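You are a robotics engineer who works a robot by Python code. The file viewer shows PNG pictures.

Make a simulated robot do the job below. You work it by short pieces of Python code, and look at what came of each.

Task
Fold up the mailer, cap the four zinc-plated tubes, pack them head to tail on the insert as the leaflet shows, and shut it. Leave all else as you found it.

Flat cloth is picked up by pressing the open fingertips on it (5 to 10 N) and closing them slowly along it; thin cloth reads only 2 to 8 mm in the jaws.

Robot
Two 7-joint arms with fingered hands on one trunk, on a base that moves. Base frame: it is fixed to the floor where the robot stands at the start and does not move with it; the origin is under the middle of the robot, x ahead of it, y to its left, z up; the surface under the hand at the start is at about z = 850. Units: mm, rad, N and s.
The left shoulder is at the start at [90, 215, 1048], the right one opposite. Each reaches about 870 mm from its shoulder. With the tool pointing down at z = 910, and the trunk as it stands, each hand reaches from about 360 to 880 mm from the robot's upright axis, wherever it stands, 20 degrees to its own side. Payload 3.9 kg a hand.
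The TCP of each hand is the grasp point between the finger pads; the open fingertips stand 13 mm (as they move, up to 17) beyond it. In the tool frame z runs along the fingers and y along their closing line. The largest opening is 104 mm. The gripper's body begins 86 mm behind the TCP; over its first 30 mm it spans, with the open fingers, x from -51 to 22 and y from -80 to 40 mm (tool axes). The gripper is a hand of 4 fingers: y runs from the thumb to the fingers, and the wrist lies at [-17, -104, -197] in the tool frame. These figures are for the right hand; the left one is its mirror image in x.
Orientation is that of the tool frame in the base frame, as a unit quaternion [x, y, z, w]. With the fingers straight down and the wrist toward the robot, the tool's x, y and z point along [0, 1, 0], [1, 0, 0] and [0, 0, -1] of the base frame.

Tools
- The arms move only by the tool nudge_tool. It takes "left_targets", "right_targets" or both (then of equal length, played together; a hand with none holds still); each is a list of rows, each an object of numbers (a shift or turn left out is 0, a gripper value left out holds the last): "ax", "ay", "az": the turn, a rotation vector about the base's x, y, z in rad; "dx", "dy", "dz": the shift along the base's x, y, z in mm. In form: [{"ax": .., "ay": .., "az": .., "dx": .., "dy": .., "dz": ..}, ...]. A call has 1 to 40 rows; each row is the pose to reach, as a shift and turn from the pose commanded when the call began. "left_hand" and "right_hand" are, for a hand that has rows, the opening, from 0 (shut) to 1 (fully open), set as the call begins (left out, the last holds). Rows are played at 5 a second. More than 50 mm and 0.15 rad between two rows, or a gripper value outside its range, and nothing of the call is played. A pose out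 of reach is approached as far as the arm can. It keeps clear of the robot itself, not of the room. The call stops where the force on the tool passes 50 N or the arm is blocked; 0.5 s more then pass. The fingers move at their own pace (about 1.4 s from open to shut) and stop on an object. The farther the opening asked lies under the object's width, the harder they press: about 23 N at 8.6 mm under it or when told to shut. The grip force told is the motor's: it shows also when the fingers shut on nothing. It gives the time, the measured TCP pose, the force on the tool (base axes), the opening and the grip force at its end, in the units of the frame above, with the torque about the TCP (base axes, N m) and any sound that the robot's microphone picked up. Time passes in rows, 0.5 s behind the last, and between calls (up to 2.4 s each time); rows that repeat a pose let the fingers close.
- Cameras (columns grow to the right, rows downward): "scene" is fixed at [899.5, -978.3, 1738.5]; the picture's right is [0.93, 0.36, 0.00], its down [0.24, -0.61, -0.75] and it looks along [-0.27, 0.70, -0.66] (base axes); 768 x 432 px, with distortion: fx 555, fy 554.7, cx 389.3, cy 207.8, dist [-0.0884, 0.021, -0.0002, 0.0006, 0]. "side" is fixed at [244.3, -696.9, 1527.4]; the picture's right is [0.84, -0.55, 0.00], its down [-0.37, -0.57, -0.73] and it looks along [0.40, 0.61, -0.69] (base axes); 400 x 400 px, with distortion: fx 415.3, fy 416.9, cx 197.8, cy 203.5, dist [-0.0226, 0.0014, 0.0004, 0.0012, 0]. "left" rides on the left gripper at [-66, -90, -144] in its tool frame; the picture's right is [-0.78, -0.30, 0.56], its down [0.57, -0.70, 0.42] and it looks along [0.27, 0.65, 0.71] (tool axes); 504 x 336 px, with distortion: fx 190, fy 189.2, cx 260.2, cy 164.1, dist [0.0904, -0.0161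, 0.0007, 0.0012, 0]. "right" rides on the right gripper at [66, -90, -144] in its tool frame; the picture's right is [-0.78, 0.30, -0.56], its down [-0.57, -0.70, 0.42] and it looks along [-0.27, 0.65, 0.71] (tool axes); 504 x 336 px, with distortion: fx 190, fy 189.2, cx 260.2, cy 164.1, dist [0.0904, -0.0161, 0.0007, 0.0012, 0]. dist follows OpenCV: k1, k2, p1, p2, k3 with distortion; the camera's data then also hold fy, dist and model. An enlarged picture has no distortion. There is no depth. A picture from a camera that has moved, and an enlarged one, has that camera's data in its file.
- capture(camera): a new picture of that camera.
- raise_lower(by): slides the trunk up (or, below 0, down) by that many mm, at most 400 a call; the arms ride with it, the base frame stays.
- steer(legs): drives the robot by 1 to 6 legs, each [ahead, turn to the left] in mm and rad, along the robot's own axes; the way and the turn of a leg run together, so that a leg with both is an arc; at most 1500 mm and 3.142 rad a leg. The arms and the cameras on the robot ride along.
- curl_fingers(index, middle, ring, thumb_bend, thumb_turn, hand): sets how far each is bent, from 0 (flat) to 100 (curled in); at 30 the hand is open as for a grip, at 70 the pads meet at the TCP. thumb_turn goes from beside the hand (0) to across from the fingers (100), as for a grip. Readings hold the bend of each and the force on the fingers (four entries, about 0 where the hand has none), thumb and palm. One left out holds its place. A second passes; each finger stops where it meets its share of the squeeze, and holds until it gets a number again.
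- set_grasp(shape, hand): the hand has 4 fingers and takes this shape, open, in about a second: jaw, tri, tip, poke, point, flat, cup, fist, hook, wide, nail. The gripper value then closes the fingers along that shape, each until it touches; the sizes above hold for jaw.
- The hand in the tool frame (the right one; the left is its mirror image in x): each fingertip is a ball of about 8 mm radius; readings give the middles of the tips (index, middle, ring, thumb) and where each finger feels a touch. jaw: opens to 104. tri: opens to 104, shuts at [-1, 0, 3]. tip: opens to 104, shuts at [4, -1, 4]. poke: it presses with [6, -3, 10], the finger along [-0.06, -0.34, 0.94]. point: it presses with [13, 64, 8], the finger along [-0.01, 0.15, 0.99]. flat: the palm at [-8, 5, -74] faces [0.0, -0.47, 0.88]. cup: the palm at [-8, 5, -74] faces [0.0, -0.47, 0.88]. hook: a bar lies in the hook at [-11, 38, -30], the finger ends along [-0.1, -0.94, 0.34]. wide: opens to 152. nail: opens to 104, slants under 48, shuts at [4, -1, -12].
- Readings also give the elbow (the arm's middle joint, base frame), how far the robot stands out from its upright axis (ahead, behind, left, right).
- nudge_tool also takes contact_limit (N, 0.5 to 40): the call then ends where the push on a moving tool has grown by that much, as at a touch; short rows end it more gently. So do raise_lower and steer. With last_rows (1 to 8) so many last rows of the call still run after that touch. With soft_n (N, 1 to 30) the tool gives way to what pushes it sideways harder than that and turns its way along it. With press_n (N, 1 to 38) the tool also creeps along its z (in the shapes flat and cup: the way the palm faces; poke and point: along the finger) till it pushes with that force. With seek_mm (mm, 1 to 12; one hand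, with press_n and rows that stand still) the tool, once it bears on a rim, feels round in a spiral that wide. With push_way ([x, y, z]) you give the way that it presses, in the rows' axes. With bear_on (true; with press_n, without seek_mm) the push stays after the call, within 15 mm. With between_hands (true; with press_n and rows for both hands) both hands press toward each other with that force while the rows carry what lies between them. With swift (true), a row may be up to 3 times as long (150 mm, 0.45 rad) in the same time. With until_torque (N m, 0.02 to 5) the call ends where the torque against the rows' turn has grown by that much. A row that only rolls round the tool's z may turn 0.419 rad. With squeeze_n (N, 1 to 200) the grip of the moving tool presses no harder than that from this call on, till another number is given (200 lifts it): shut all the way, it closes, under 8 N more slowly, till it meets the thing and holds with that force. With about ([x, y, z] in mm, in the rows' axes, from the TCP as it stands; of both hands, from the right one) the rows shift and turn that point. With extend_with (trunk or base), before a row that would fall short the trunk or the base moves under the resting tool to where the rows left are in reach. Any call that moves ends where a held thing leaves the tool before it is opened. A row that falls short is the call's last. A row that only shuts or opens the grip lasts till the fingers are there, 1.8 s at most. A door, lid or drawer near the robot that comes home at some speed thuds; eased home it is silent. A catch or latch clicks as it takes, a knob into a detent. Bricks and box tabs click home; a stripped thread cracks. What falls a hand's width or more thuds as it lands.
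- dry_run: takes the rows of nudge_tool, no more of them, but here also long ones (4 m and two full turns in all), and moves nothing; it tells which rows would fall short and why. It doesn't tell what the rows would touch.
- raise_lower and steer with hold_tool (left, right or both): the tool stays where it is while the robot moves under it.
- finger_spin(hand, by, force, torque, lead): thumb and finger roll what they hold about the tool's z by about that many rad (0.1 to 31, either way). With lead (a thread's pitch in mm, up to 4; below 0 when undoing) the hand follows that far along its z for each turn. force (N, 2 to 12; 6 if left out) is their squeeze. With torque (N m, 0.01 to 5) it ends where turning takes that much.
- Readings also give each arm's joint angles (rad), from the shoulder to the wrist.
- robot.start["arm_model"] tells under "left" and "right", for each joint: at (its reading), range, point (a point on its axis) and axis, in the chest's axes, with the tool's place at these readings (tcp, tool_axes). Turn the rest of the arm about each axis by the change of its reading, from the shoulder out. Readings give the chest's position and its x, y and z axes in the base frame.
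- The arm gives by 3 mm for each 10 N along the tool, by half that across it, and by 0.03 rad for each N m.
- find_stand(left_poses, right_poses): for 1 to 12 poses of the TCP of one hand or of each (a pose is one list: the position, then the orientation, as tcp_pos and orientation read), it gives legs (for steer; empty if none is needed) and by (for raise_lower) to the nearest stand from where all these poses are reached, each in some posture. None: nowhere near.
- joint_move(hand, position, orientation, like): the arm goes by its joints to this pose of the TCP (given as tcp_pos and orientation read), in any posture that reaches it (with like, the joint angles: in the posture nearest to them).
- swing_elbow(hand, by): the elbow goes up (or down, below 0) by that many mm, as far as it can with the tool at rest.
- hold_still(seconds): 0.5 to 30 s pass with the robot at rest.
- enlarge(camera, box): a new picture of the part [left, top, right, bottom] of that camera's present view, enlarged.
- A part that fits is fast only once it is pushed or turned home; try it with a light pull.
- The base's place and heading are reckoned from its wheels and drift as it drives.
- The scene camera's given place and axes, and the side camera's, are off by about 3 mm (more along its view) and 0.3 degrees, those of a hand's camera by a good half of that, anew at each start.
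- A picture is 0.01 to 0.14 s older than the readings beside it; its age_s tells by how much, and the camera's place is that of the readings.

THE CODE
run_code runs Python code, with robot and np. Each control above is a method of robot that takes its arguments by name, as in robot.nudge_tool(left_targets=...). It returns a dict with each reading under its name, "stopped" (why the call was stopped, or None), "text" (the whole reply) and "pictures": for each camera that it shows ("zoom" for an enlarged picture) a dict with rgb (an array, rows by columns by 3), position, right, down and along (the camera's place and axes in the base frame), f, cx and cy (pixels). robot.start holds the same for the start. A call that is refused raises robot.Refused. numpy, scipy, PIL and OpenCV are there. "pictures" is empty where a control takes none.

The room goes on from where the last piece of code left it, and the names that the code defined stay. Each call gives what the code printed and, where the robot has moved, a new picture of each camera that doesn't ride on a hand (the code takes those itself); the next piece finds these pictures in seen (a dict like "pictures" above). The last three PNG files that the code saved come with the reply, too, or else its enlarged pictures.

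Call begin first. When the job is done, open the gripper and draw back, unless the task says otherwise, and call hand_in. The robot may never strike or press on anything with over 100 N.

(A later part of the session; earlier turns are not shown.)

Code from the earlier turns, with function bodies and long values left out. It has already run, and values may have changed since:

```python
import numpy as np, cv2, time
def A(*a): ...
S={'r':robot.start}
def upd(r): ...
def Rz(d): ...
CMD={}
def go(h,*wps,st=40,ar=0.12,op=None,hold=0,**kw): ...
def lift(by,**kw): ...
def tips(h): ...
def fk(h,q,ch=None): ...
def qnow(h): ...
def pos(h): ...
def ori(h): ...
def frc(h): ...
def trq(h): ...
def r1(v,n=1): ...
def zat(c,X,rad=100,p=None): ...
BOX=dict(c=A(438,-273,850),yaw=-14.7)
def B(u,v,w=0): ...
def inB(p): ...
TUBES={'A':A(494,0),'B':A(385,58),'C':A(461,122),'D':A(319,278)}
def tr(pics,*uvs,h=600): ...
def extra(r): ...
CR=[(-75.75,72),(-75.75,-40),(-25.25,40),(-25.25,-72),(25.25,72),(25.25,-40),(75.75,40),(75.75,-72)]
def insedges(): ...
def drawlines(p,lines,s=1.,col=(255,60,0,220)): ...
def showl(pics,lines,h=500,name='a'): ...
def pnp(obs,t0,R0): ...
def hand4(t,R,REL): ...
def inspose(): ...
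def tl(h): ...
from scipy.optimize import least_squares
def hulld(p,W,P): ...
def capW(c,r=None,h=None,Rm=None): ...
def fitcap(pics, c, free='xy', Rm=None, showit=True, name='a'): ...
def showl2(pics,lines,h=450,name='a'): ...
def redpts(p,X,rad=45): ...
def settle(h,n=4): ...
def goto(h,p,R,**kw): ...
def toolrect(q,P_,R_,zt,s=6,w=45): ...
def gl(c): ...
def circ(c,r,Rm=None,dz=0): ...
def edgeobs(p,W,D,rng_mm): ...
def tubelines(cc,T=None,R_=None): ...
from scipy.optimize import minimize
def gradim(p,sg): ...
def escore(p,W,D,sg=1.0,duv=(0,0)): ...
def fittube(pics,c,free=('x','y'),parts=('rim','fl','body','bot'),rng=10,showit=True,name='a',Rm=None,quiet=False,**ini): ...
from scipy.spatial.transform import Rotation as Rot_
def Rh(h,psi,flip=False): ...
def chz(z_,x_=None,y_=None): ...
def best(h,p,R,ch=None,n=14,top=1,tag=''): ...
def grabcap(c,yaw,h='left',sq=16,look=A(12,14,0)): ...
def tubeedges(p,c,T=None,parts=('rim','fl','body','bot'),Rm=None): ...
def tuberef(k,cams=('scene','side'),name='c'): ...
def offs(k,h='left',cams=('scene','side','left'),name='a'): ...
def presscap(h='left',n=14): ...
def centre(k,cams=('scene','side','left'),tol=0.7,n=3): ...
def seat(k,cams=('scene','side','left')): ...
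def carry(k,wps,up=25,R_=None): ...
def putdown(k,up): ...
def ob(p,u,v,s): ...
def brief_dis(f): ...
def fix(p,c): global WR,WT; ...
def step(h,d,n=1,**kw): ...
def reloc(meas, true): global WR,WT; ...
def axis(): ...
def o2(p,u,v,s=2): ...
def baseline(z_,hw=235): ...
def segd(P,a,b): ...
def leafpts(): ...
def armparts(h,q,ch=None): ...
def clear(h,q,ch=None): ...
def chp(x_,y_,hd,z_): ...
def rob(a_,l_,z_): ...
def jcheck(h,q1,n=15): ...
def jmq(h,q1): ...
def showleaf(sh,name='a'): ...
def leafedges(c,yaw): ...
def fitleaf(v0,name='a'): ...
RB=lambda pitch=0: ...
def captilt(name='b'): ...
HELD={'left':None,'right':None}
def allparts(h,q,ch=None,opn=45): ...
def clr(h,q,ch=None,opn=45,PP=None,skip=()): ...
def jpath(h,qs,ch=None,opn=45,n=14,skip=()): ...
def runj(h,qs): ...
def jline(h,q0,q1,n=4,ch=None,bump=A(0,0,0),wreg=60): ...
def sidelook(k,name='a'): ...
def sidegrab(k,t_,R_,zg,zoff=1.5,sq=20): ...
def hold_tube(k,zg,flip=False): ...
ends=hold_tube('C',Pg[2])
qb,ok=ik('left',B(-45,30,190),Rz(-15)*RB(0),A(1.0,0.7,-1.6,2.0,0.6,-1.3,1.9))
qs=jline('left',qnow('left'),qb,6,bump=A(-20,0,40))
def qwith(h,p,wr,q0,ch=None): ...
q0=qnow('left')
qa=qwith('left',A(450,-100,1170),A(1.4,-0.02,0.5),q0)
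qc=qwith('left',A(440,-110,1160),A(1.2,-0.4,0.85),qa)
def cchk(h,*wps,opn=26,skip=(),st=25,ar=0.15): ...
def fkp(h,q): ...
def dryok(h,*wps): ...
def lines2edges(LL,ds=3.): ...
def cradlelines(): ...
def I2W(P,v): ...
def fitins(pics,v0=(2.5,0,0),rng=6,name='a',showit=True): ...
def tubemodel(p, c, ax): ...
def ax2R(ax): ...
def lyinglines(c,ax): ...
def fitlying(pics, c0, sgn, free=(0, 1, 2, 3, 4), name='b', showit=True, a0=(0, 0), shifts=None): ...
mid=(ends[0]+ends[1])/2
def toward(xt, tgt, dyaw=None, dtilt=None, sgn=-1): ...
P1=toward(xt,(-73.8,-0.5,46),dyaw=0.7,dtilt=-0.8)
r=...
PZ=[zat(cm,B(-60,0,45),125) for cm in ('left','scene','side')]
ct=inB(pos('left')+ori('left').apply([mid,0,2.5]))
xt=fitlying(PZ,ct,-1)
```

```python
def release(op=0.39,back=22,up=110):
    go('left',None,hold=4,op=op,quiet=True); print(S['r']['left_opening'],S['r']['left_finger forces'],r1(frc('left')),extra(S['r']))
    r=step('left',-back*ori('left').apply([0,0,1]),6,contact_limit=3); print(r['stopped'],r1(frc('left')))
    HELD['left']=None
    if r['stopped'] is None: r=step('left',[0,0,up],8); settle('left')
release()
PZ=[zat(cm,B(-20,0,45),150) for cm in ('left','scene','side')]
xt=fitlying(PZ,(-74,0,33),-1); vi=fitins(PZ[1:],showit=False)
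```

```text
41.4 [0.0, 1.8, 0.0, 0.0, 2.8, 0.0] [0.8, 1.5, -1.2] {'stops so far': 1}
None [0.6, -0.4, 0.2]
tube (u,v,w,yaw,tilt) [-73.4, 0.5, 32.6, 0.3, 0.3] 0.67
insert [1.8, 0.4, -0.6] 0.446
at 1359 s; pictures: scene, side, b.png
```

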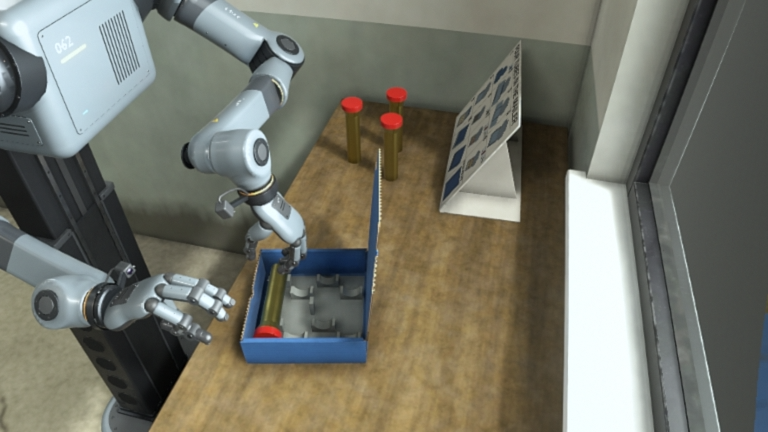

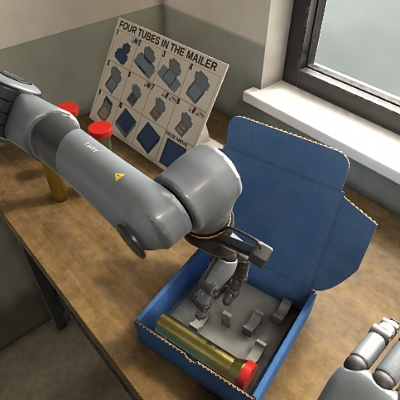

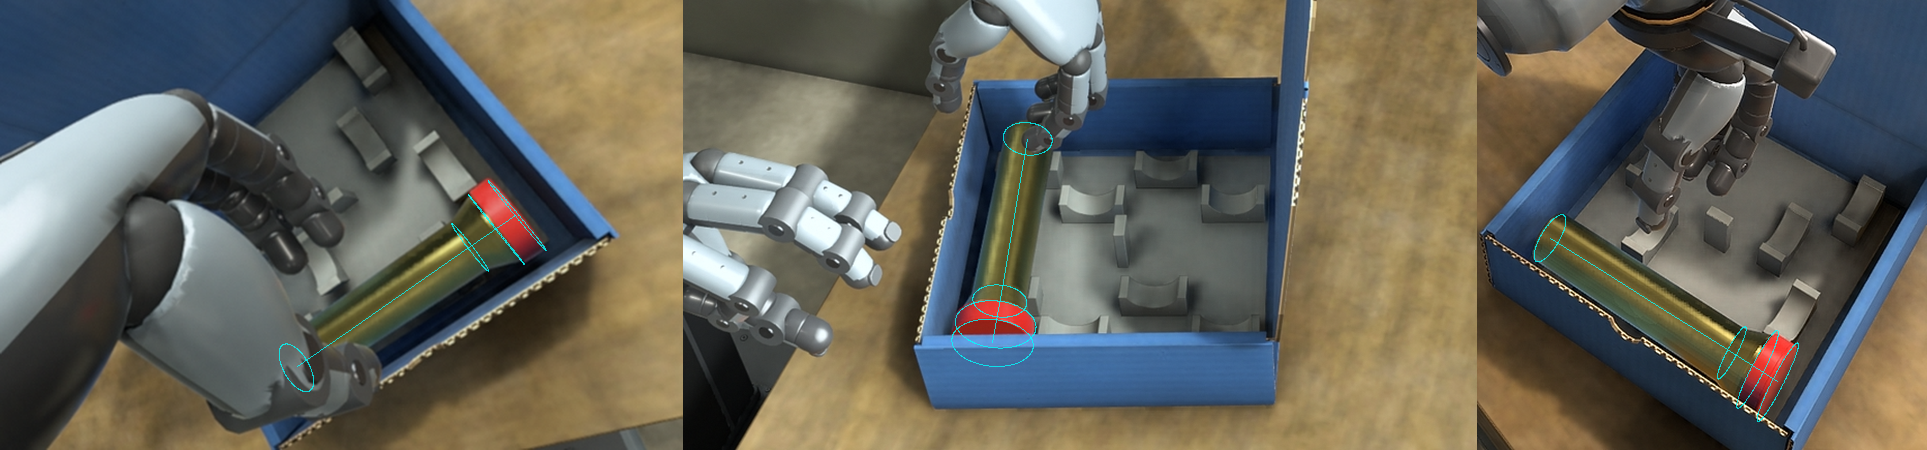

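```python
Pqc=fkp('left',qc); WB=[(A(425,-200,1130),fkp('left',qs[3])[1]),(A(405,-300,1100),fkp('left',qs[4])[1]),fkp('left',qs[5]),fkp('left',qb)]
qd=qwith('left',A(450,-60,1160),A(1.6,0.45,0.3),qa)
def to_side():
    W_=WB[::-1]+[Pqc]; a_,w_=cchk('left',*W_,opn=35); b_=dryok('left',*W_)
    if not(b_ and w_>25): raise RuntimeError('path')
    go('left',*W_,st=35,ar=0.14,quiet=True); print(S['r']['stopped'],r1(qnow('left'),2))
    go('left',None,hold=2,op=0.7,quiet=True)
    q0=qnow('left'); jpath('left',[q0,qa,qd]); runj('left',[q0,qa,qd])
to_side()
Rs=Rh('left',15); zt=Rs.apply([0,0,1]); Gc=np.r_[TUBES['B'],958.5]
W1=[(Gc-20*zt+[0,0,160],Rs),(Gc-75*zt+[0,0,110],Rs),(Gc-75*zt,Rs)]
cchk('left',*W1,opn=45); dryok('left',*W1,(Gc,Rs))
```

```text
cchk ok (61, 'palm-DL') jm 0.05 q [-0.7, 1.3, 0.3, 2.2, 2.8, -0.0, -0.3]
every row is in reach
None [-0.7, 1.31, 0.27, 2.23, 2.8, 0.0, -0.26]
 seg ((89, 'f2-tubeA'), np.float64(0.31)) dev 13 zmin 1146 -> [-0.6, 0.7, 0.1, 2.3, 1.4, -0.0, 0.5] m 0.19
 seg ((87, 'palm-tubeB'), np.float64(1.0)) dev 5 zmin 1159 -> [-0.7, 0.7, -0.0, 2.3, 1.6, 0.4, 0.3] m 0.2
q [-0.66, 0.72, -0.02, 2.31, 1.61, 0.48, 0.3] [451.1, -60.8, 1159.0] F [0.2, -0.0, 0.0]
cchk ok (39, 'f2-tubeB') jm 0.14 q [-0.7, 0.3, -0.2, 1.9, 1.5, 1.0, 0.5]
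every row is in reach
at 1370 s; pictures: scene, side
```

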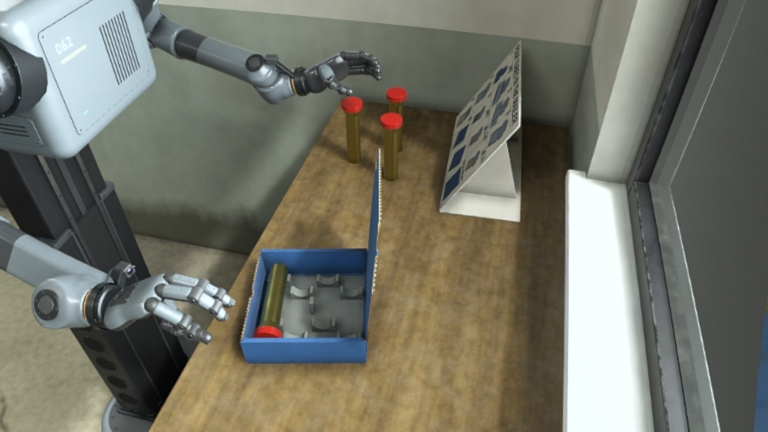

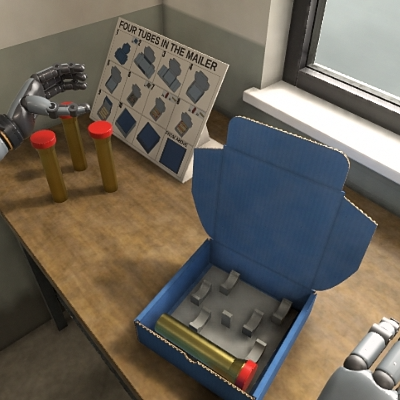

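```python
go('left',*W1,st=25,quiet=True); settle('left'); print(S['r']['stopped'],r1(pos('left')))
t_=sidelook('B',name='b'); print(r1(t_-TUBES['B']))
if np.linalg.norm(t_-TUBES['B'])<6: Pg=sidegrab('B',(t_+TUBES['B'])/2,Rs,958.5)
```

```text
None [319.8, 31.6, 959.9]
tube {'x': 388.9, 'y': 46.2} score 0.49
[-1.5, -3.8]
err [-2.5, -1.2, -1.8]
err [-0.0, 0.8, -1.4]
grip 30.4 [9.8, 5.4, 3.4, 0.0, 17.4, 0.0] [[-8.9, 16.6, 2.3], [11.1, 16.8, 2.8], [31.4, 17.2, 1.0], [0.0, -19.0, 2.6]] [[-9.3, 22.1, 3.8], [11.0, 21.4, 3.8], [31.2, 21.8, 0.3], [-0.3, -25.5, 2.8]] [-0.8, 0.8, 0.5]
weight [0.2, -0.09, -2.82] [0.043, 0.025, 0.03] [[-8.9, 16.3, 3.1], [10.9, 16.6, 3.2], [31.0, 17.4, 2.2], [-0.4, -20.7, 3.0]] [9.7, 4.8, 2.6, 0.0, 17.3, 0.0]
at 1385 s; pictures: scene, side, b.png, a.png
```

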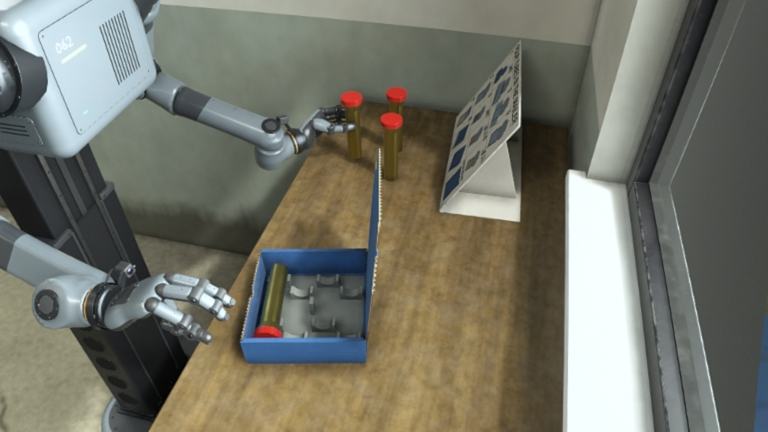

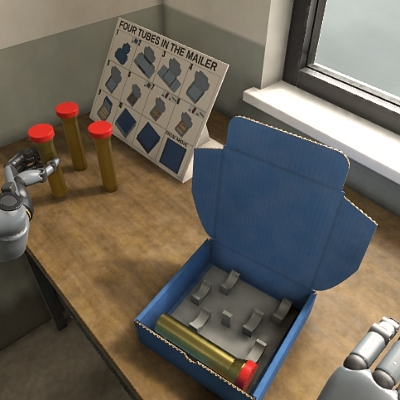

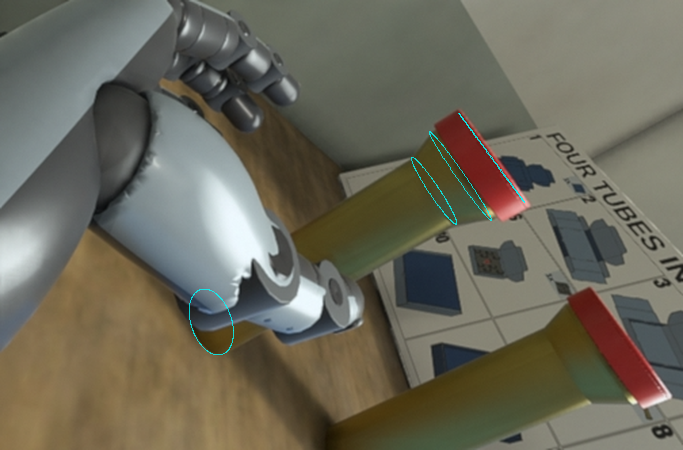

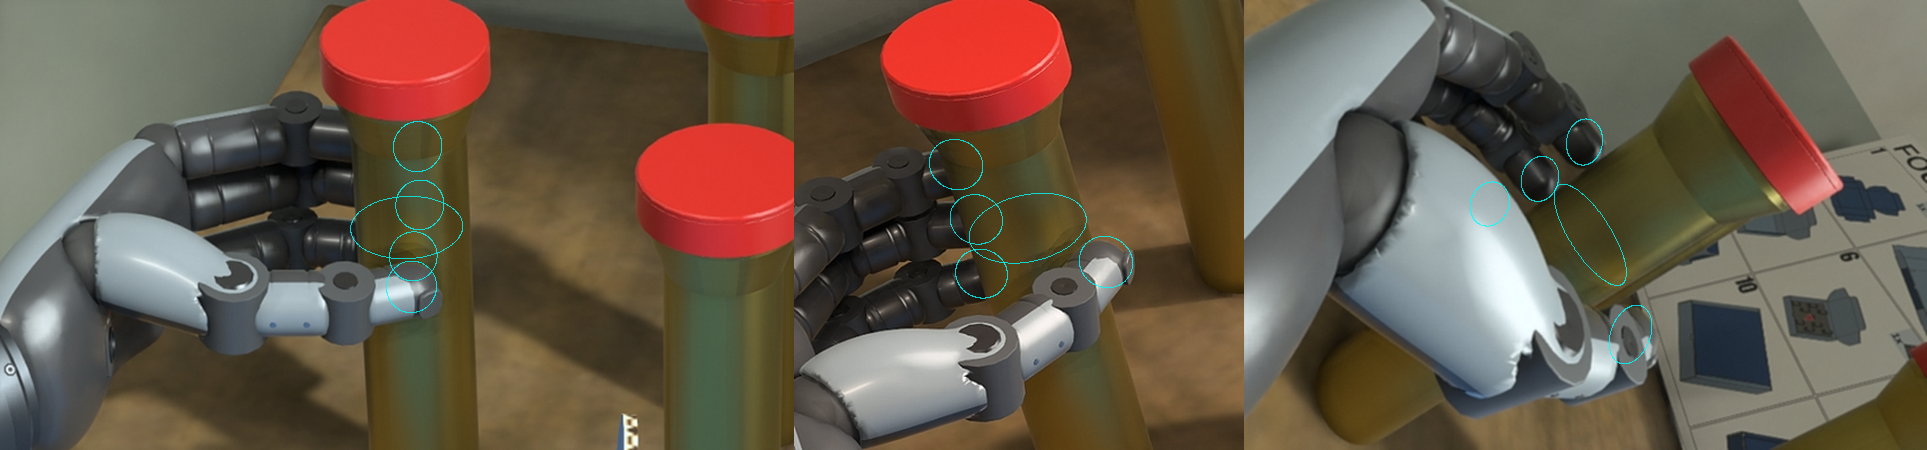

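```python
ends=hold_tube('B',Pg[2]); print(ends)
def safego(*W_,opn=26,minc=25,skip=(),**kw):
    a_,w_=cchk('left',*W_,opn=opn,skip=skip); b_=dryok('left',*W_)
    if not(b_ and w_>minc): raise RuntimeError('path')
    r=go('left',*W_,quiet=True,**kw)
    if r['stopped']: raise RuntimeError(r['stopped'])
safego(([385,45,1030],Rs),([410,-60,1100],Rh('left',-10)),([450,-110,1150],Rh('left',-25)),st=22,ar=0.08)
q0=qnow('left'); jpath('left',[q0,qa,qc],opn=26); runj('left',[q0,qa,qc])
safego(*WB,st=25,ar=0.1); print(S['r']['left_touch'])
r=robot.swing_elbow(hand='left',by=50); upd(r); CMD.clear(); print(r1(qnow('left'),2))
mid=(ends[0]+ends[1])/2
safego((B(20,-mid,115),RB(18)),st=20,minc=15); settle('left'); dryok('left',(B(27,-mid,31),RB(18)))
PZ=[zat(cm,B(10,0,60),150) for cm in ('left','scene','side')]
vi=fitins(PZ[:1]); ct=inB(pos('left')+ori('left').apply([mid,-1.5,2.5])); print('expected',r1(ct),S['r']['left_touch'],r1(qnow('left'),2))
xt=fitlying(PZ,ct,-1)
```

```text
(np.float64(-69.89999999999998), np.float64(107.10000000000002))
cchk ok (30, 'tube-table') jm 0.08 q [-0.7, 0.7, -0.0, 2.4, 2.2, 0.6, -0.1]
every row is in reach
 seg ((50, 'tube-tubeA'), np.float64(1.0)) dev 19 zmin 1150 -> [-0.6, 0.7, 0.1, 2.3, 1.4, -0.0, 0.5] m 0.19
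 seg ((50, 'tube-tubeA'), np.float64(0.0)) dev 5 zmin 1150 -> [-0.6, 0.7, 0.2, 2.3, 1.2, -0.4, 0.8] m 0.18
Traceback (most recent call last):
  File "code210", line 8, in <module>
    q0=qnow('left'); jpath('left',[q0,qa,qc],opn=26); runj('left',[q0,qa,qc])
                                                      ~~~~^^^^^^^^^^^^^^^^^^^
  File "code194", line 9, in runj
    p,Rm,J=fk(h,q); r=jm(h,p,Rot_.from_matrix(Rm),like=[float(x) for x in q],quiet=True)
                      ~~^^^^^^^^^^^^^^^^^^^^^^^^^^^^^^^^^^^^^^^^^^^^^^^^^^^^^^^^^^^^^^^^
Refused: it found no way there; nothing moved
at 1388 s; pictures: scene, side
```

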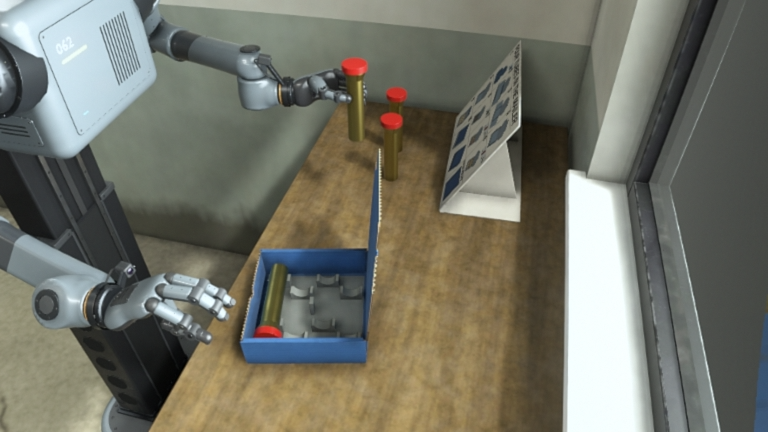

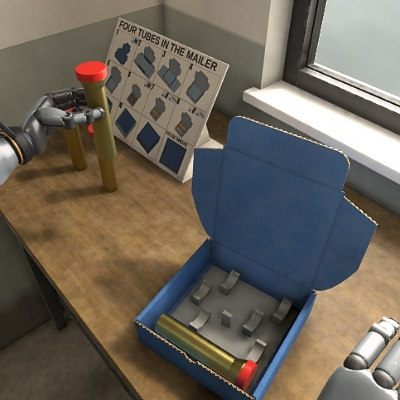

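```python
print(r1(qnow('left'),2),r1(pos('left')))
safego(([470,-100,1215],Rh('left',-25)),st=22)
q0=qnow('left'); qa2=qwith('left',A(465,-90,1225),A(1.6,0.1,0.3),q0); qc2=qwith('left',A(460,-100,1215),A(1.2,-0.4,0.85),qa2)
jpath('left',[q0,qa2,qc2],opn=26)
try: runj('left',[q0,qa2,qc2])
except Exception as e: print('ERR',e)
```

```text
[-0.65, 0.69, -0.06, 2.44, 2.22, 0.57, -0.11] [449.1, -110.7, 1148.9]
cchk IK FAIL (81, 'tube-tubeA') jm 0.05 q [-0.6, 0.6, 0.2, 2.5, 2.8, 0.5, -0.6]
every row is in reach
 seg ((100, 'tube-tubeA'), np.float64(1.0)) dev 25 zmin 1215 -> [-0.7, 1.1, 0.3, 2.3, 1.6, 0.1, 0.3] m 0.18
 seg ((100, 'tube-tubeA'), np.float64(0.0)) dev 5 zmin 1208 -> [-0.9, 1.7, 0.6, 2.3, 1.2, -0.4, 0.8] m 0.18
ERR it found no way there; nothing moved
at 1389 s; pictures: scene, side
```

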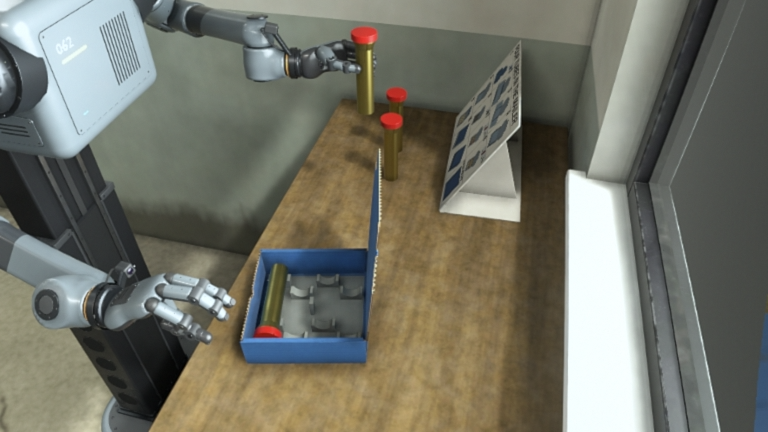

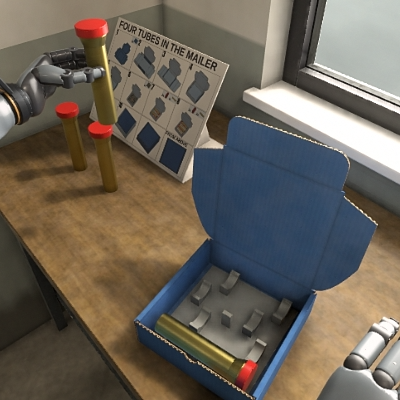

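```python
print(r1(qnow('left'),2),r1(pos('left')))
lift(85)
safego(([520,-80,1215],Rh('left',-25)),st=22)
q0=qnow('left'); print(r1(q0,2)); qa2=qwith('left',A(515,-70,1220),A(1.6,0.1,0.3),q0); qc2=qwith('left',A(500,-80,1215),A(1.2,-0.4,0.85),qa2)
jpath('left',[q0,qa2,qc2],opn=26)
try: runj('left',[q0,qa2,qc2])
except Exception as e: print('ERR',e)
```

```text
[-0.59, 0.89, 0.11, 2.51, 2.58, 0.69, -0.22] [468.6, -100.8, 1214.4]
t 1390.5 stopped: None
  left p [469.7, -100.0, 1298.9] y [0.42, 0.91, -0.0] z [0.91, -0.42, -0.0] F [-0.4, 0.7, -3.1] op 29.6 g 20.3 ff [9.6, 5.1, 3.0, 0.1, 17.5, 0.1]
  right p [418.2, -702.3, 1204.7] y [0.49, 0.02, 0.87] z [0.87, 0.03, -0.5] F [0.3, 0.6, 0.5] op 72.2 g 0.0 ff [0.0, 0.0, 0.1, 0.0, 0.0, 0.0]
   left_touch : [[-8.4, 16.8, 3.5], [11.8, 17.1, 3.6], [30.7, 16.1, 0.9], [0.0, -19.0, 2.9]]
   stops so far : 1
[31.0, -413.2, 1471.0]
cchk ok (89, 'tube-tubeA') jm 0.08 q [-0.4, 0.7, -0.1, 2.2, 2.3, 0.5, -0.1]
every row is in reach
[-0.41, 0.71, -0.06, 2.19, 2.31, 0.52, -0.11]
 seg ((86, 'tube-tubeA'), np.float64(1.0)) dev 12 zmin 1213 -> [-0.4, 0.7, 0.0, 2.1, 1.6, 0.1, 0.3] m 0.4
 seg ((83, 'tube-tubeA'), np.float64(1.0)) dev 11 zmin 1215 -> [-0.4, 0.7, 0.1, 2.2, 1.2, -0.4, 0.8] m 0.35
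ERR it found no way there; nothing moved
at 1392 s; pictures: scene, side
```

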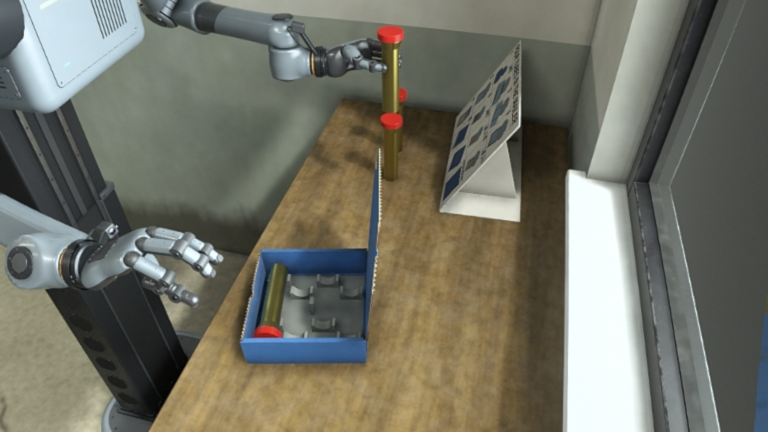

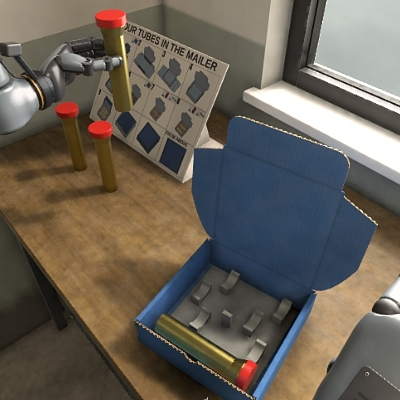

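```python
def jrows(h,qs,dq=0.06):
    out=[]
    for a_,b_ in zip(qs[:-1],qs[1:]):
        n=int(np.ceil(abs(b_-a_).max()/dq))
        out+=[fkp(h,a_+(b_-a_)*(i+1)/n) for i in range(n)]
    return out
q0=qnow('left')
for nm,q_ in (('now',q0),('qa2',qa2),('qc2',qc2),('qa',qa),('qc',qc)): print(nm,'tilt',round(np.degrees(np.arccos(-fk('left',q_)[1][2,0])),1))
for wr1,wr2 in ((A(2.3,0.0,-0.11),A(2.2,-0.5,0.0)),(A(1.9,0.0,0.2),A(1.6,-0.5,0.6))):
    qa3=qwith('left',A(515,-70,1215),wr1,q0); qc3=qwith('left',A(490,-90,1190),wr2,qa3)
    R_=jrows('left',[q0,qa3,qc3]); print(len(R_),r1(qc3,2)); cchk('left',*R_); cchk('left',*R_,*WB)
```

```text
now tilt 0.2
qa2 tilt 20.8
qc2 tilt 20.7
qa tilt 19.1
qc tilt 18.7
18 [-0.38, 0.74, 0.18, 1.92, 2.2, -0.5, 0.0]
cchk ok (67, 'tube-tubeA') jm 0.34 q [-0.4, 0.7, 0.2, 1.9, 2.1, -0.5, 0.0]
cchk ok (61, 'palm-DL') jm 0.27 q [0.4, 0.4, -1.3, 1.9, -0.2, -1.5, 1.4]
18 [-0.41, 0.74, 0.16, 2.07, 1.6, -0.5, 0.6]
cchk ok (68, 'tube-tubeA') jm 0.33 q [-0.4, 1.1, 0.0, 2.0, 2.1, -0.2, 0.4]
cchk ok (61, 'palm-DL') jm 0.27 q [0.4, 0.4, -1.3, 1.9, -0.1, -1.5, 1.5]
at 1392 s; pictures: none, as the robot has not moved
```

```python
qa3=qwith('left',A(515,-70,1215),A(2.3,0.0,-0.11),q0); qc3=qwith('left',A(490,-90,1190),A(2.2,-0.5,0.0),qa3)
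R_=jrows('left',[q0,qa3,qc3]); safego(*R_,st=25,ar=0.1); print(r1(qnow('left'),2))
safego(*WB,st=25,ar=0.1); print(S['r']['left_touch'])
lift(-70) if False else None
r=robot.swing_elbow(hand='left',by=50); upd(r); CMD.clear(); print(r1(qnow('left'),2))
mid=(ends[0]+ends[1])/2
safego((B(20,-mid,115),RB(18)),st=20,minc=15); settle('left'); dryok('left',(B(27,-mid,31),RB(18)))
PZ=[zat(cm,B(10,0,60),150) for cm in ('left','scene','side')]
vi=fitins(PZ[:1]); ct=inB(pos('left')+ori('left').apply([mid,-1.5,2.5])); print('expected',r1(ct),S['r']['left_touch'],r1(qnow('left'),2))
xt=fitlying(PZ,ct,-1)
```

```text
cchk ok (67, 'tube-tubeA') jm 0.34 q [-0.4, 0.7, 0.2, 1.9, 2.1, -0.5, 0.0]
every row is in reach
[-0.39, 0.7, 0.2, 1.93, 2.15, -0.52, 0.03]
cchk ok (61, 'palm-DL') jm 0.27 q [0.4, 0.4, -1.3, 1.9, -0.2, -1.5, 1.4]
every row is in reach
[[-9.1, 17.4, 3.0], [11.5, 16.7, 3.5], [31.2, 14.8, 1.9], [-1.4, -18.1, 2.6]]
[0.67, 0.52, -1.51, 1.96, 0.03, -1.48, 1.68]
cchk ok (31, 'tube-IL') jm 0.53 q [0.7, 0.2, -1.6, 1.3, -0.2, -1.5, 2.0]
every row is in reach
every row is in reach
insert [3.3, -1.3, -0.3] 0.344
expected [15.2, -0.7, 111.9] [[-8.0, 19.5, 3.1], [7.3, 15.8, 9.2], None, [-1.0, -16.0, 3.3]] [0.67, 0.16, -1.63, 1.3, -0.25, -1.46, 2.04]
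tube (u,v,w,yaw,tilt) [21.7, 4.5, 100.6, 0.1, 2.8] 0.35
at 1406 s; pictures: scene, side, a.png, b.png
```

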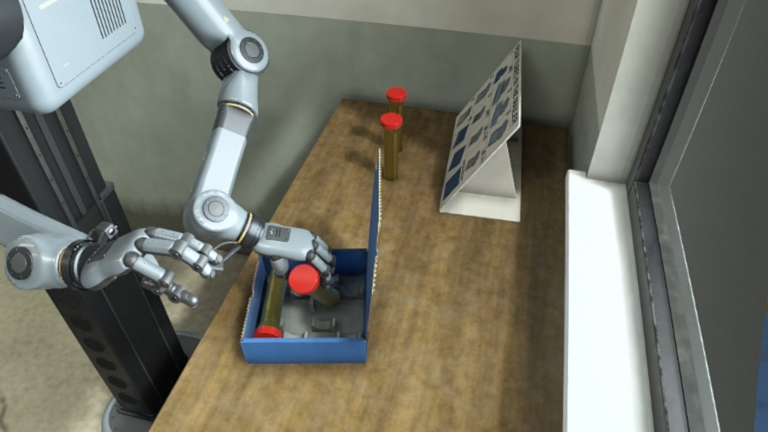

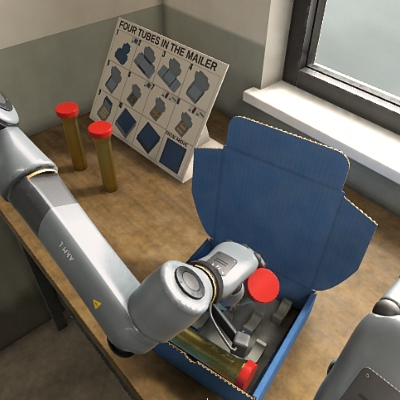

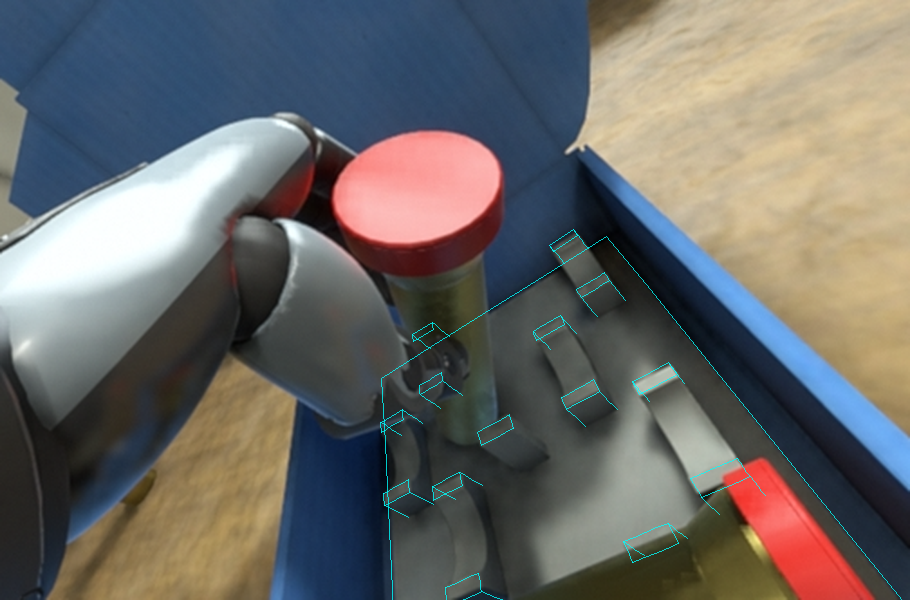

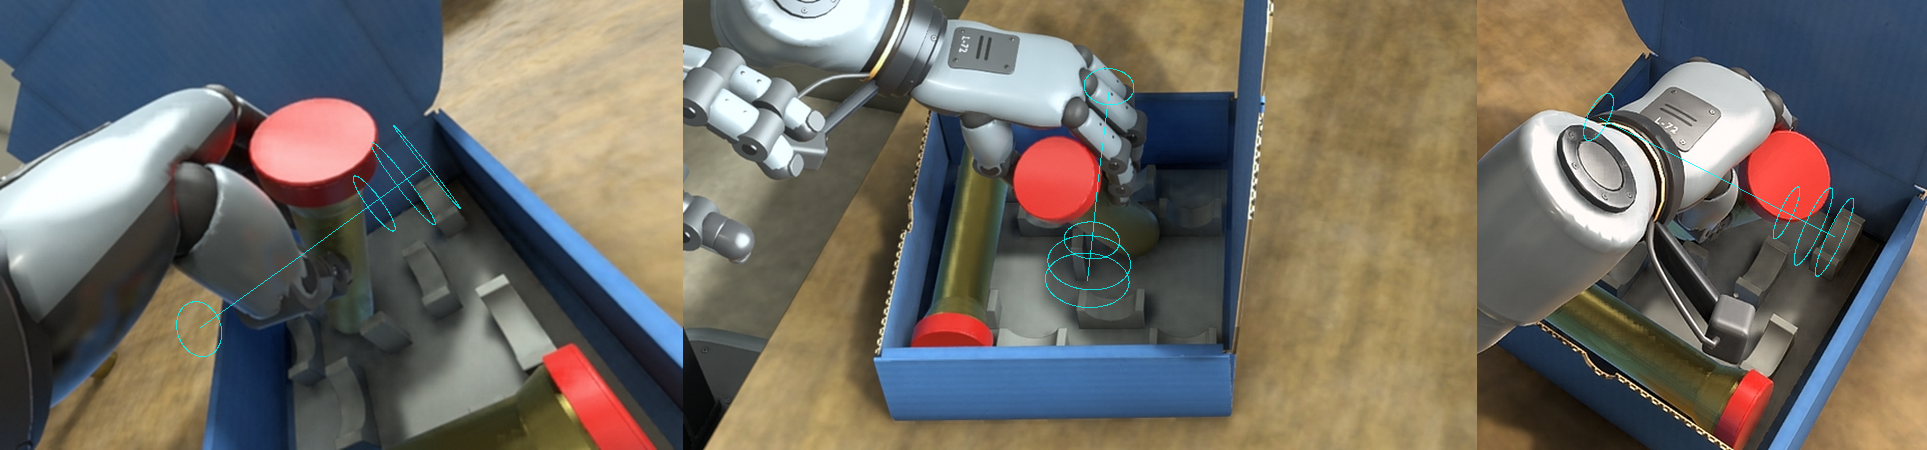

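```python
r=robot.hold_still(seconds=1.5); upd(r); print(r['left_mean force'],r1(trq('left'),3),S['r']['left_finger forces'],S['r']['left_touch'],S['r']['left_opening'],r1(tl('left')),extra(r))
PZ=[zat(cm,B(15,0,100),130) for cm in ('left','scene','side')]
def fitfree(pics,c0,ax0,name='b'):
    e1=np.cross(ax0,[1,0,0.]); e1/=np.linalg.norm(e1); e2=np.cross(ax0,e1); Ps=[redpts(p,c0+80*ax0,50) for p in pics]
    def un(v):
        ax=ax0+(v[3]*e1+v[4]*e2)/85; ax/=np.linalg.norm(ax); return c0+v[:3],ax
    def res(v):
        c,ax=un(v); W=capW(c+74.2*ax,Rm=ax2R(ax)); d=np.concatenate([hulld(p,W,P)*np.linalg.norm(c-p['position'])/p['f'] for p,P in zip(pics,Ps)])
        return np.r_[np.where(d<0,-np.sqrt(2*sc*sc*np.log1p(d*d/(2*sc*sc))),d)]
    v=np.zeros(5)
    for sc in (8,3,1,0.3): v=least_squares(res,v,loss='soft_l1',f_scale=0.7).x
    c,ax=un(v); showl2(pics,lyinglines(c,ax)+[np.array([c-88*ax,c+88*ax])],h=450,name=name); return c,ax
ax0=ori('left').apply([-0.45,0,-0.89]); c0=pos('left')-ax0*18
c_,ax_=fitfree(PZ,c0,ax0)
print('tool',r1(ori('left').inv().apply(c_-pos('left'))),r1(ori('left').inv().apply(ax_),2),'box tail',r1(inB(c_-88.5*ax_)),'cap',r1(inB(c_+88.5*ax_)))
```

```text
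[-0.59, -0.66, -0.41] [0.013, 0.029, -0.02] [13.6, 3.0, 0.0, 0.1, 16.4, 0.0] [[-8.5, 20.0, 3.4], [6.1, 16.1, 9.2], None, [-1.0, -15.5, 3.1]] 27.5 [[-8.7, 23.8, 4.3], [11.1, 19.2, 3.6], [31.0, 13.9, -0.5], [-1.3, -21.1, 1.9]] {'stops so far': 1}
tool [13.3, -1.4, 18.2] [-0.56, 0.07, -0.83] box tail [36.5, 43.0, 25.2] cap [3.7, -55.2, 168.7]
at 1408 s; pictures: scene, side, b.png
```

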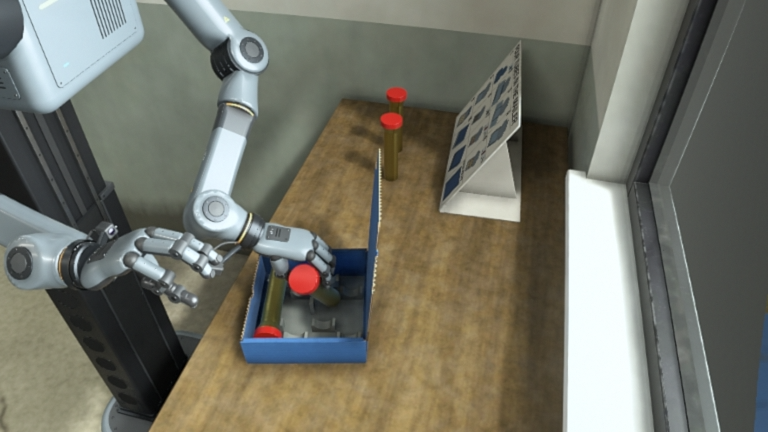

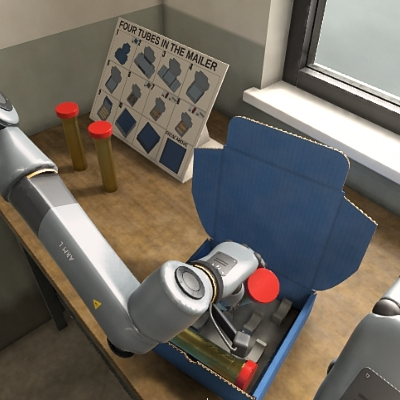

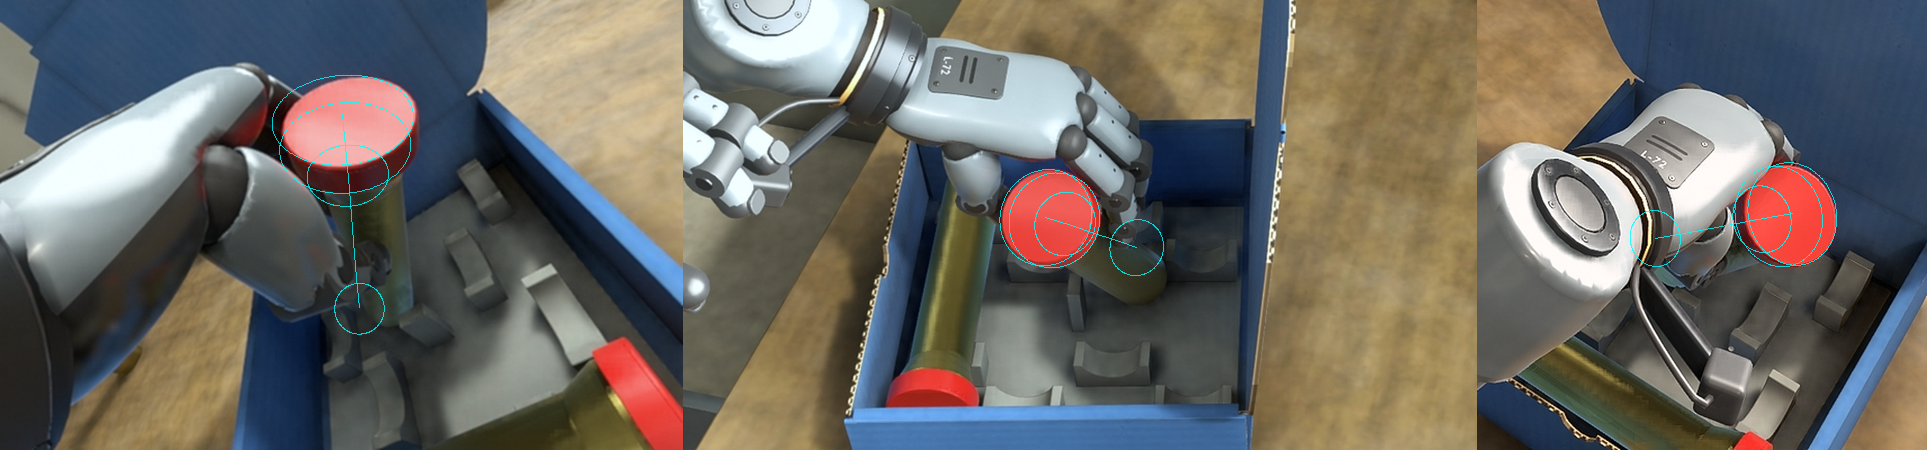

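```python
def fitfree2(pics,top,tail,name='b'):
    ax0=(top-tail)/np.linalg.norm(top-tail); c0=top-88.5*ax0; e1=np.cross(ax0,[1,0,0.]); e1/=np.linalg.norm(e1); e2=np.cross(ax0,e1)
    def un(v):
        ax=ax0+(v[3]*e1+v[4]*e2)/170; ax/=np.linalg.norm(ax); return top+v[:3]-88.5*ax,ax
    def model(p,c,ax):
        P,D=tubemodel(p,c,ax); R_=ax2R(ax); Q=circ(c,25.7,R_,88.2)[:-1:2]; return np.vstack([P,Q]),np.vstack([D,np.cross(ax,(Q-c-88.2*ax)/25.7)])
    f=lambda v,sg:-np.mean([escore(p,*model(p,*un(v)),sg) for p in pics])
    g=np.arange(-15,15.1,3); v=np.array(min((f(A(0,0,0,i,j),3),(0,0,0,i,j)) for i in g for j in g)[1],float)
    for sg,st_ in ((3,2),(1.5,1)): s_=minimize(f,v,args=(sg,),method='Nelder-Mead',options=dict(initial_simplex=np.vstack([v,v+np.eye(5)*st_]),xatol=0.05,fatol=1e-4)); v=s_.x
    c,ax=un(v); showl2(pics,lyinglines(c,ax)+[np.array([c-88*ax,c+88*ax])],h=450,name=name)
    print('tool',r1(ori('left').inv().apply(c-pos('left'))),r1(ori('left').inv().apply(ax),2),'box tail',r1(inB(c-88.5*ax)),'cap',r1(inB(c+88.5*ax)),'tilt',round(np.degrees(np.arccos(ax[2])),1),round(-s_.fun,2)); return c,ax
tail=tr(PZ,(385,308),(1140,283),h=450)
c_,ax_=fitfree2(PZ,c_+88.5*ax_,tail)
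```

```text
W [480.1, -422.2, 856.2] box [38.4, 31.5, 6.2] [1.5, 1.5]
tool [4.9, -1.4, 24.5] [-0.45, 0.08, -0.89] box tail [39.9, 25.6, 14.2] cap [4.0, -54.8, 167.7] tilt 29.8 0.68
at 1408 s; pictures: b.png
```

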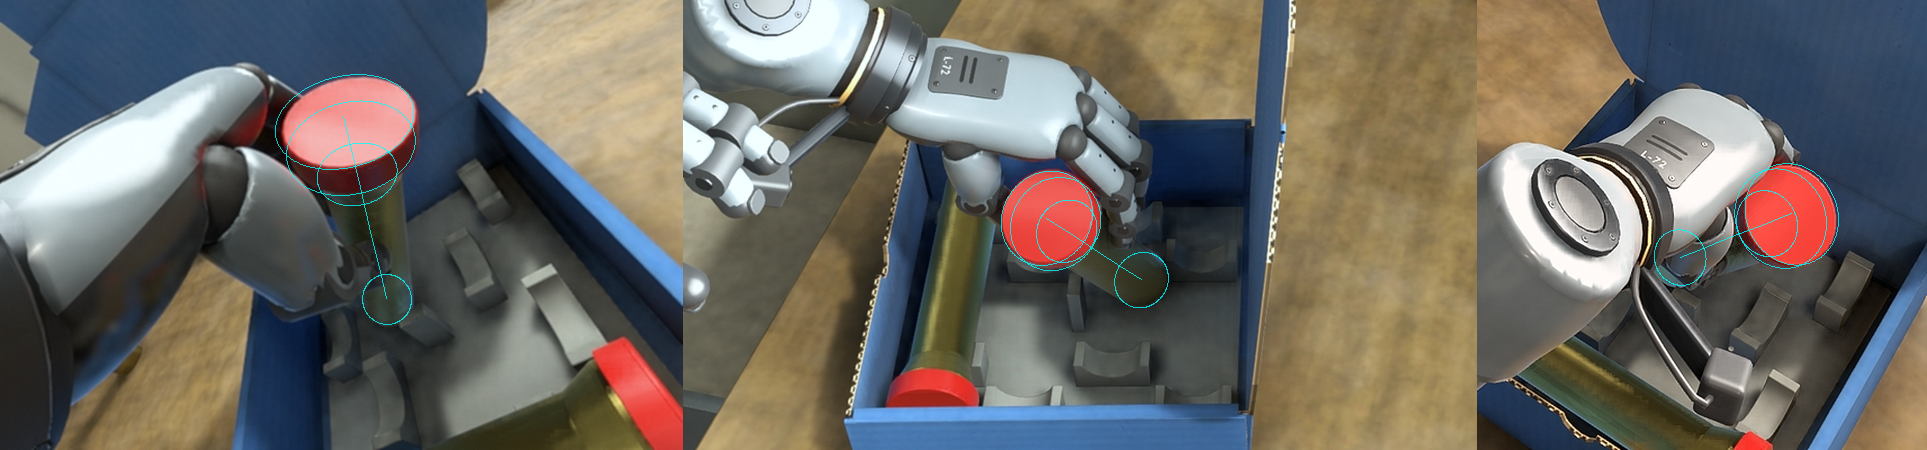

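```python
hz=A(ax_[0],ax_[1],0); hz/=np.linalg.norm(hz); rv=np.cross(ax_,[0,0,1.]); rv*=np.arccos(ax_[2])/np.linalg.norm(rv)
tail=c_-88.5*ax_; piv=tail+17.7*(hz*ax_[2]-A(0,0,1)*np.hypot(ax_[0],ax_[1])); print(r1(inB(piv)))
p0,R0_=pos('left').copy(),ori('left'); shb=Rz(BOX['yaw']).apply([-7,-7,0])
def upright(t,dz=0): D=Rot_.from_rotvec(rv*t); return (piv+D.apply(p0-piv)+shb*min(1,t/0.7)+[0,0,dz],D*R0_)
ct_,at_=R0_.inv().apply(c_-p0),R0_.inv().apply(ax_); HELD['left']=(ct_+68*at_,ct_-68*at_)
W1=[upright(t) for t in (0.25,0.5,0.75)]+[upright(0.9,3),upright(1,25)]
cchk('left',*W1,skip=('base',)); dryok('left',*W1)
go('left',None,hold=3,op=0.0,squeeze_n=30,quiet=True); print(S['r']['left_finger forces'],S['r']['left_touch'])
r=go('left',*W1[:4],st=5,ar=0.03,contact_limit=6,quiet=True); print(r['stopped'],r1(frc('left')),S['r']['left_finger forces'],S['r']['left_touch'])
if r['stopped'] is None:
    go('left',W1[4],st=5,ar=0.03,quiet=True); r=robot.hold_still(seconds=1); upd(r); print(r['left_mean force'],S['r']['left_finger forces'],S['r']['left_touch'])
PZ=[zat(cm,B(30,15,110),130) for cm in ('left','scene','side')]
c2=pos('left')+ori('left').apply(ct_); a2=ori('left').apply(at_); c_,ax_=fitfree2(PZ,c2+88.5*a2,c2-88.5*a2)
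```

```text
[33.6, 11.6, 5.4]
cchk ok (2, 'tube-table') jm 0.63 q [0.6, 0.6, -1.5, 1.7, -0.3, -1.0, 2.3]
every row is in reach
[14.8, 3.3, 0.0, 0.0, 17.9, 0.1] [[-8.1, 19.7, 3.2], [6.3, 16.3, 9.3], None, [-1.3, -15.9, 3.6]]
None [0.5, 0.2, -3.2] [15.9, 2.8, 0.0, 0.0, 17.8, 0.0] [[-8.3, 19.4, 4.2], [6.8, 15.6, 7.8], None, [-1.3, -15.2, 2.9]]
[0.06, 0.22, -3.32] [15.8, 2.8, 0.0, 0.0, 17.8, 0.0] [[-7.6, 19.9, 4.2], [6.4, 15.3, 8.8], None, [-0.7, -15.3, 2.8]]
tool [5.4, -1.4, 24.0] [-0.46, 0.07, -0.88] box tail [32.1, 23.8, 29.6] cap [30.3, 21.8, 206.6] tilt 0.9 0.73
at 1415 s; pictures: scene, side, b.png
```

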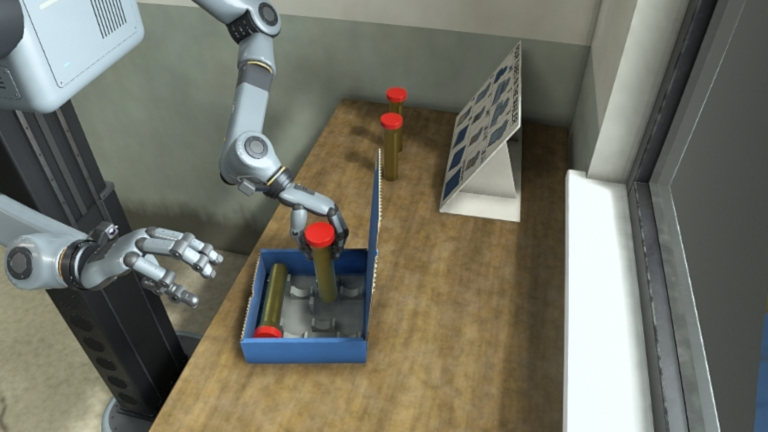

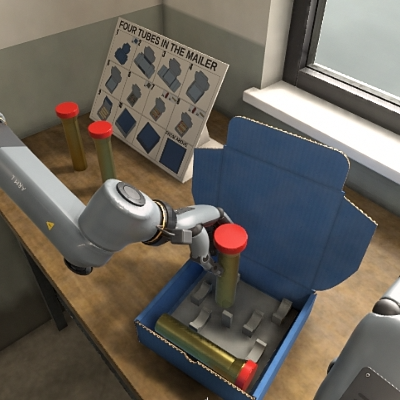

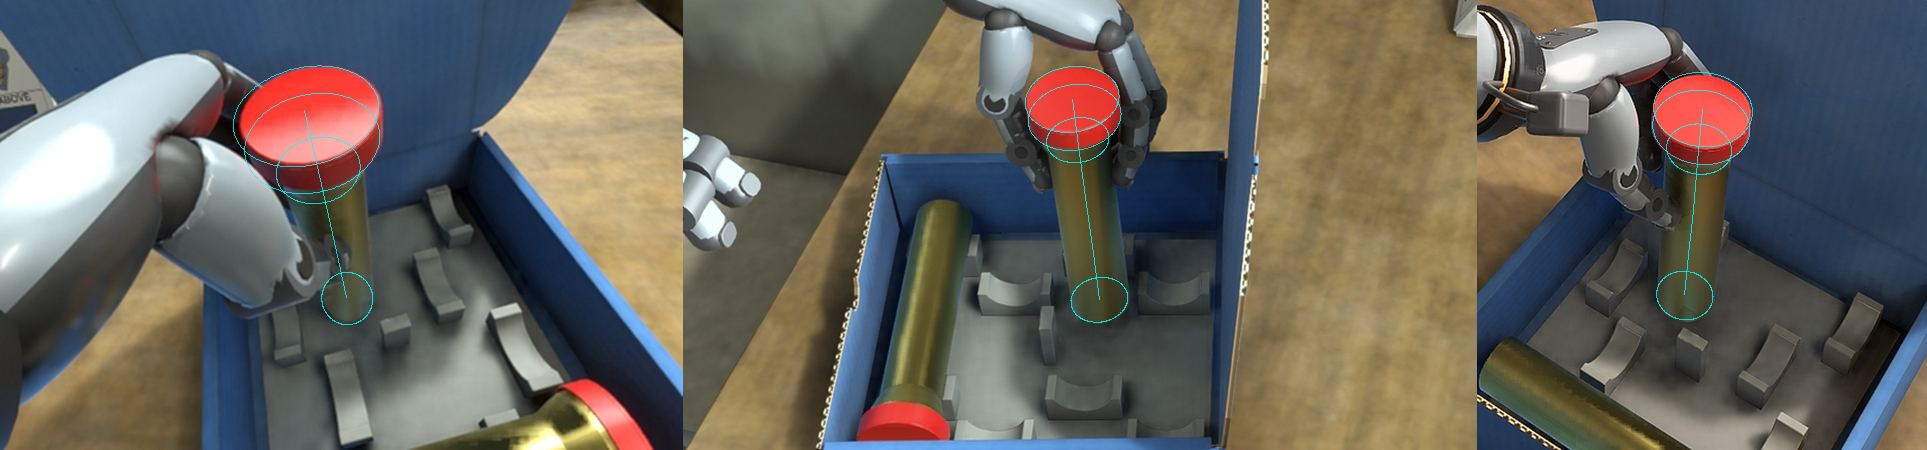

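```python
tail=c_-88.5*ax_; p0,R0_=pos('left').copy(),ori('left')
rv=np.cross(ax_,[0,0,1.]); Dv=Rot_.from_rotvec(rv)
def tailto(T,yaw=0): D=Rz(yaw)*Dv; return (np.array(T,float)+D.apply(p0-tail),D*R0_)
W1=[tailto(B(20,25,95)),tailto(B(-10,80,95)),tailto(B(-10,170,95),-8),tailto([440,-215,900],-14),tailto([470,-140,870],-14)]
safego(*W1,st=12,ar=0.05,minc=8); settle('left'); print(S['r']['left_touch'],r1(frc('left')))
PZ=[zat(cm,A(470,-140,960),120) for cm in ('left','scene','side')]
c2=pos('left')+ori('left').apply(ct_); a2=ori('left').apply(at_); c_,ax_=fitfree2(PZ,c2+88.5*a2,c2-88.5*a2); print(r1(c_-88.5*ax_),r1(ax_,3))
```

```text
cchk ok (14, 'tube-table') jm 0.33 q [0.1, 1.2, -0.9, 1.6, -1.0, 0.0, 2.6]
every row is in reach
[[-8.0, 19.0, 3.5], [6.4, 15.2, 7.9], None, [-0.7, -15.5, 3.4]] [-0.1, -0.2, -2.9]
tool [5.6, -1.2, 24.6] [-0.45, 0.05, -0.89] box tail [98.6, 305.6, 19.5] cap [95.8, 307.2, 196.5] tilt 1.0 0.72
[470.8, -141.7, 869.5] [-0.017, 0.005, 1.0]
at 1424 s; pictures: scene, side, b.png
```

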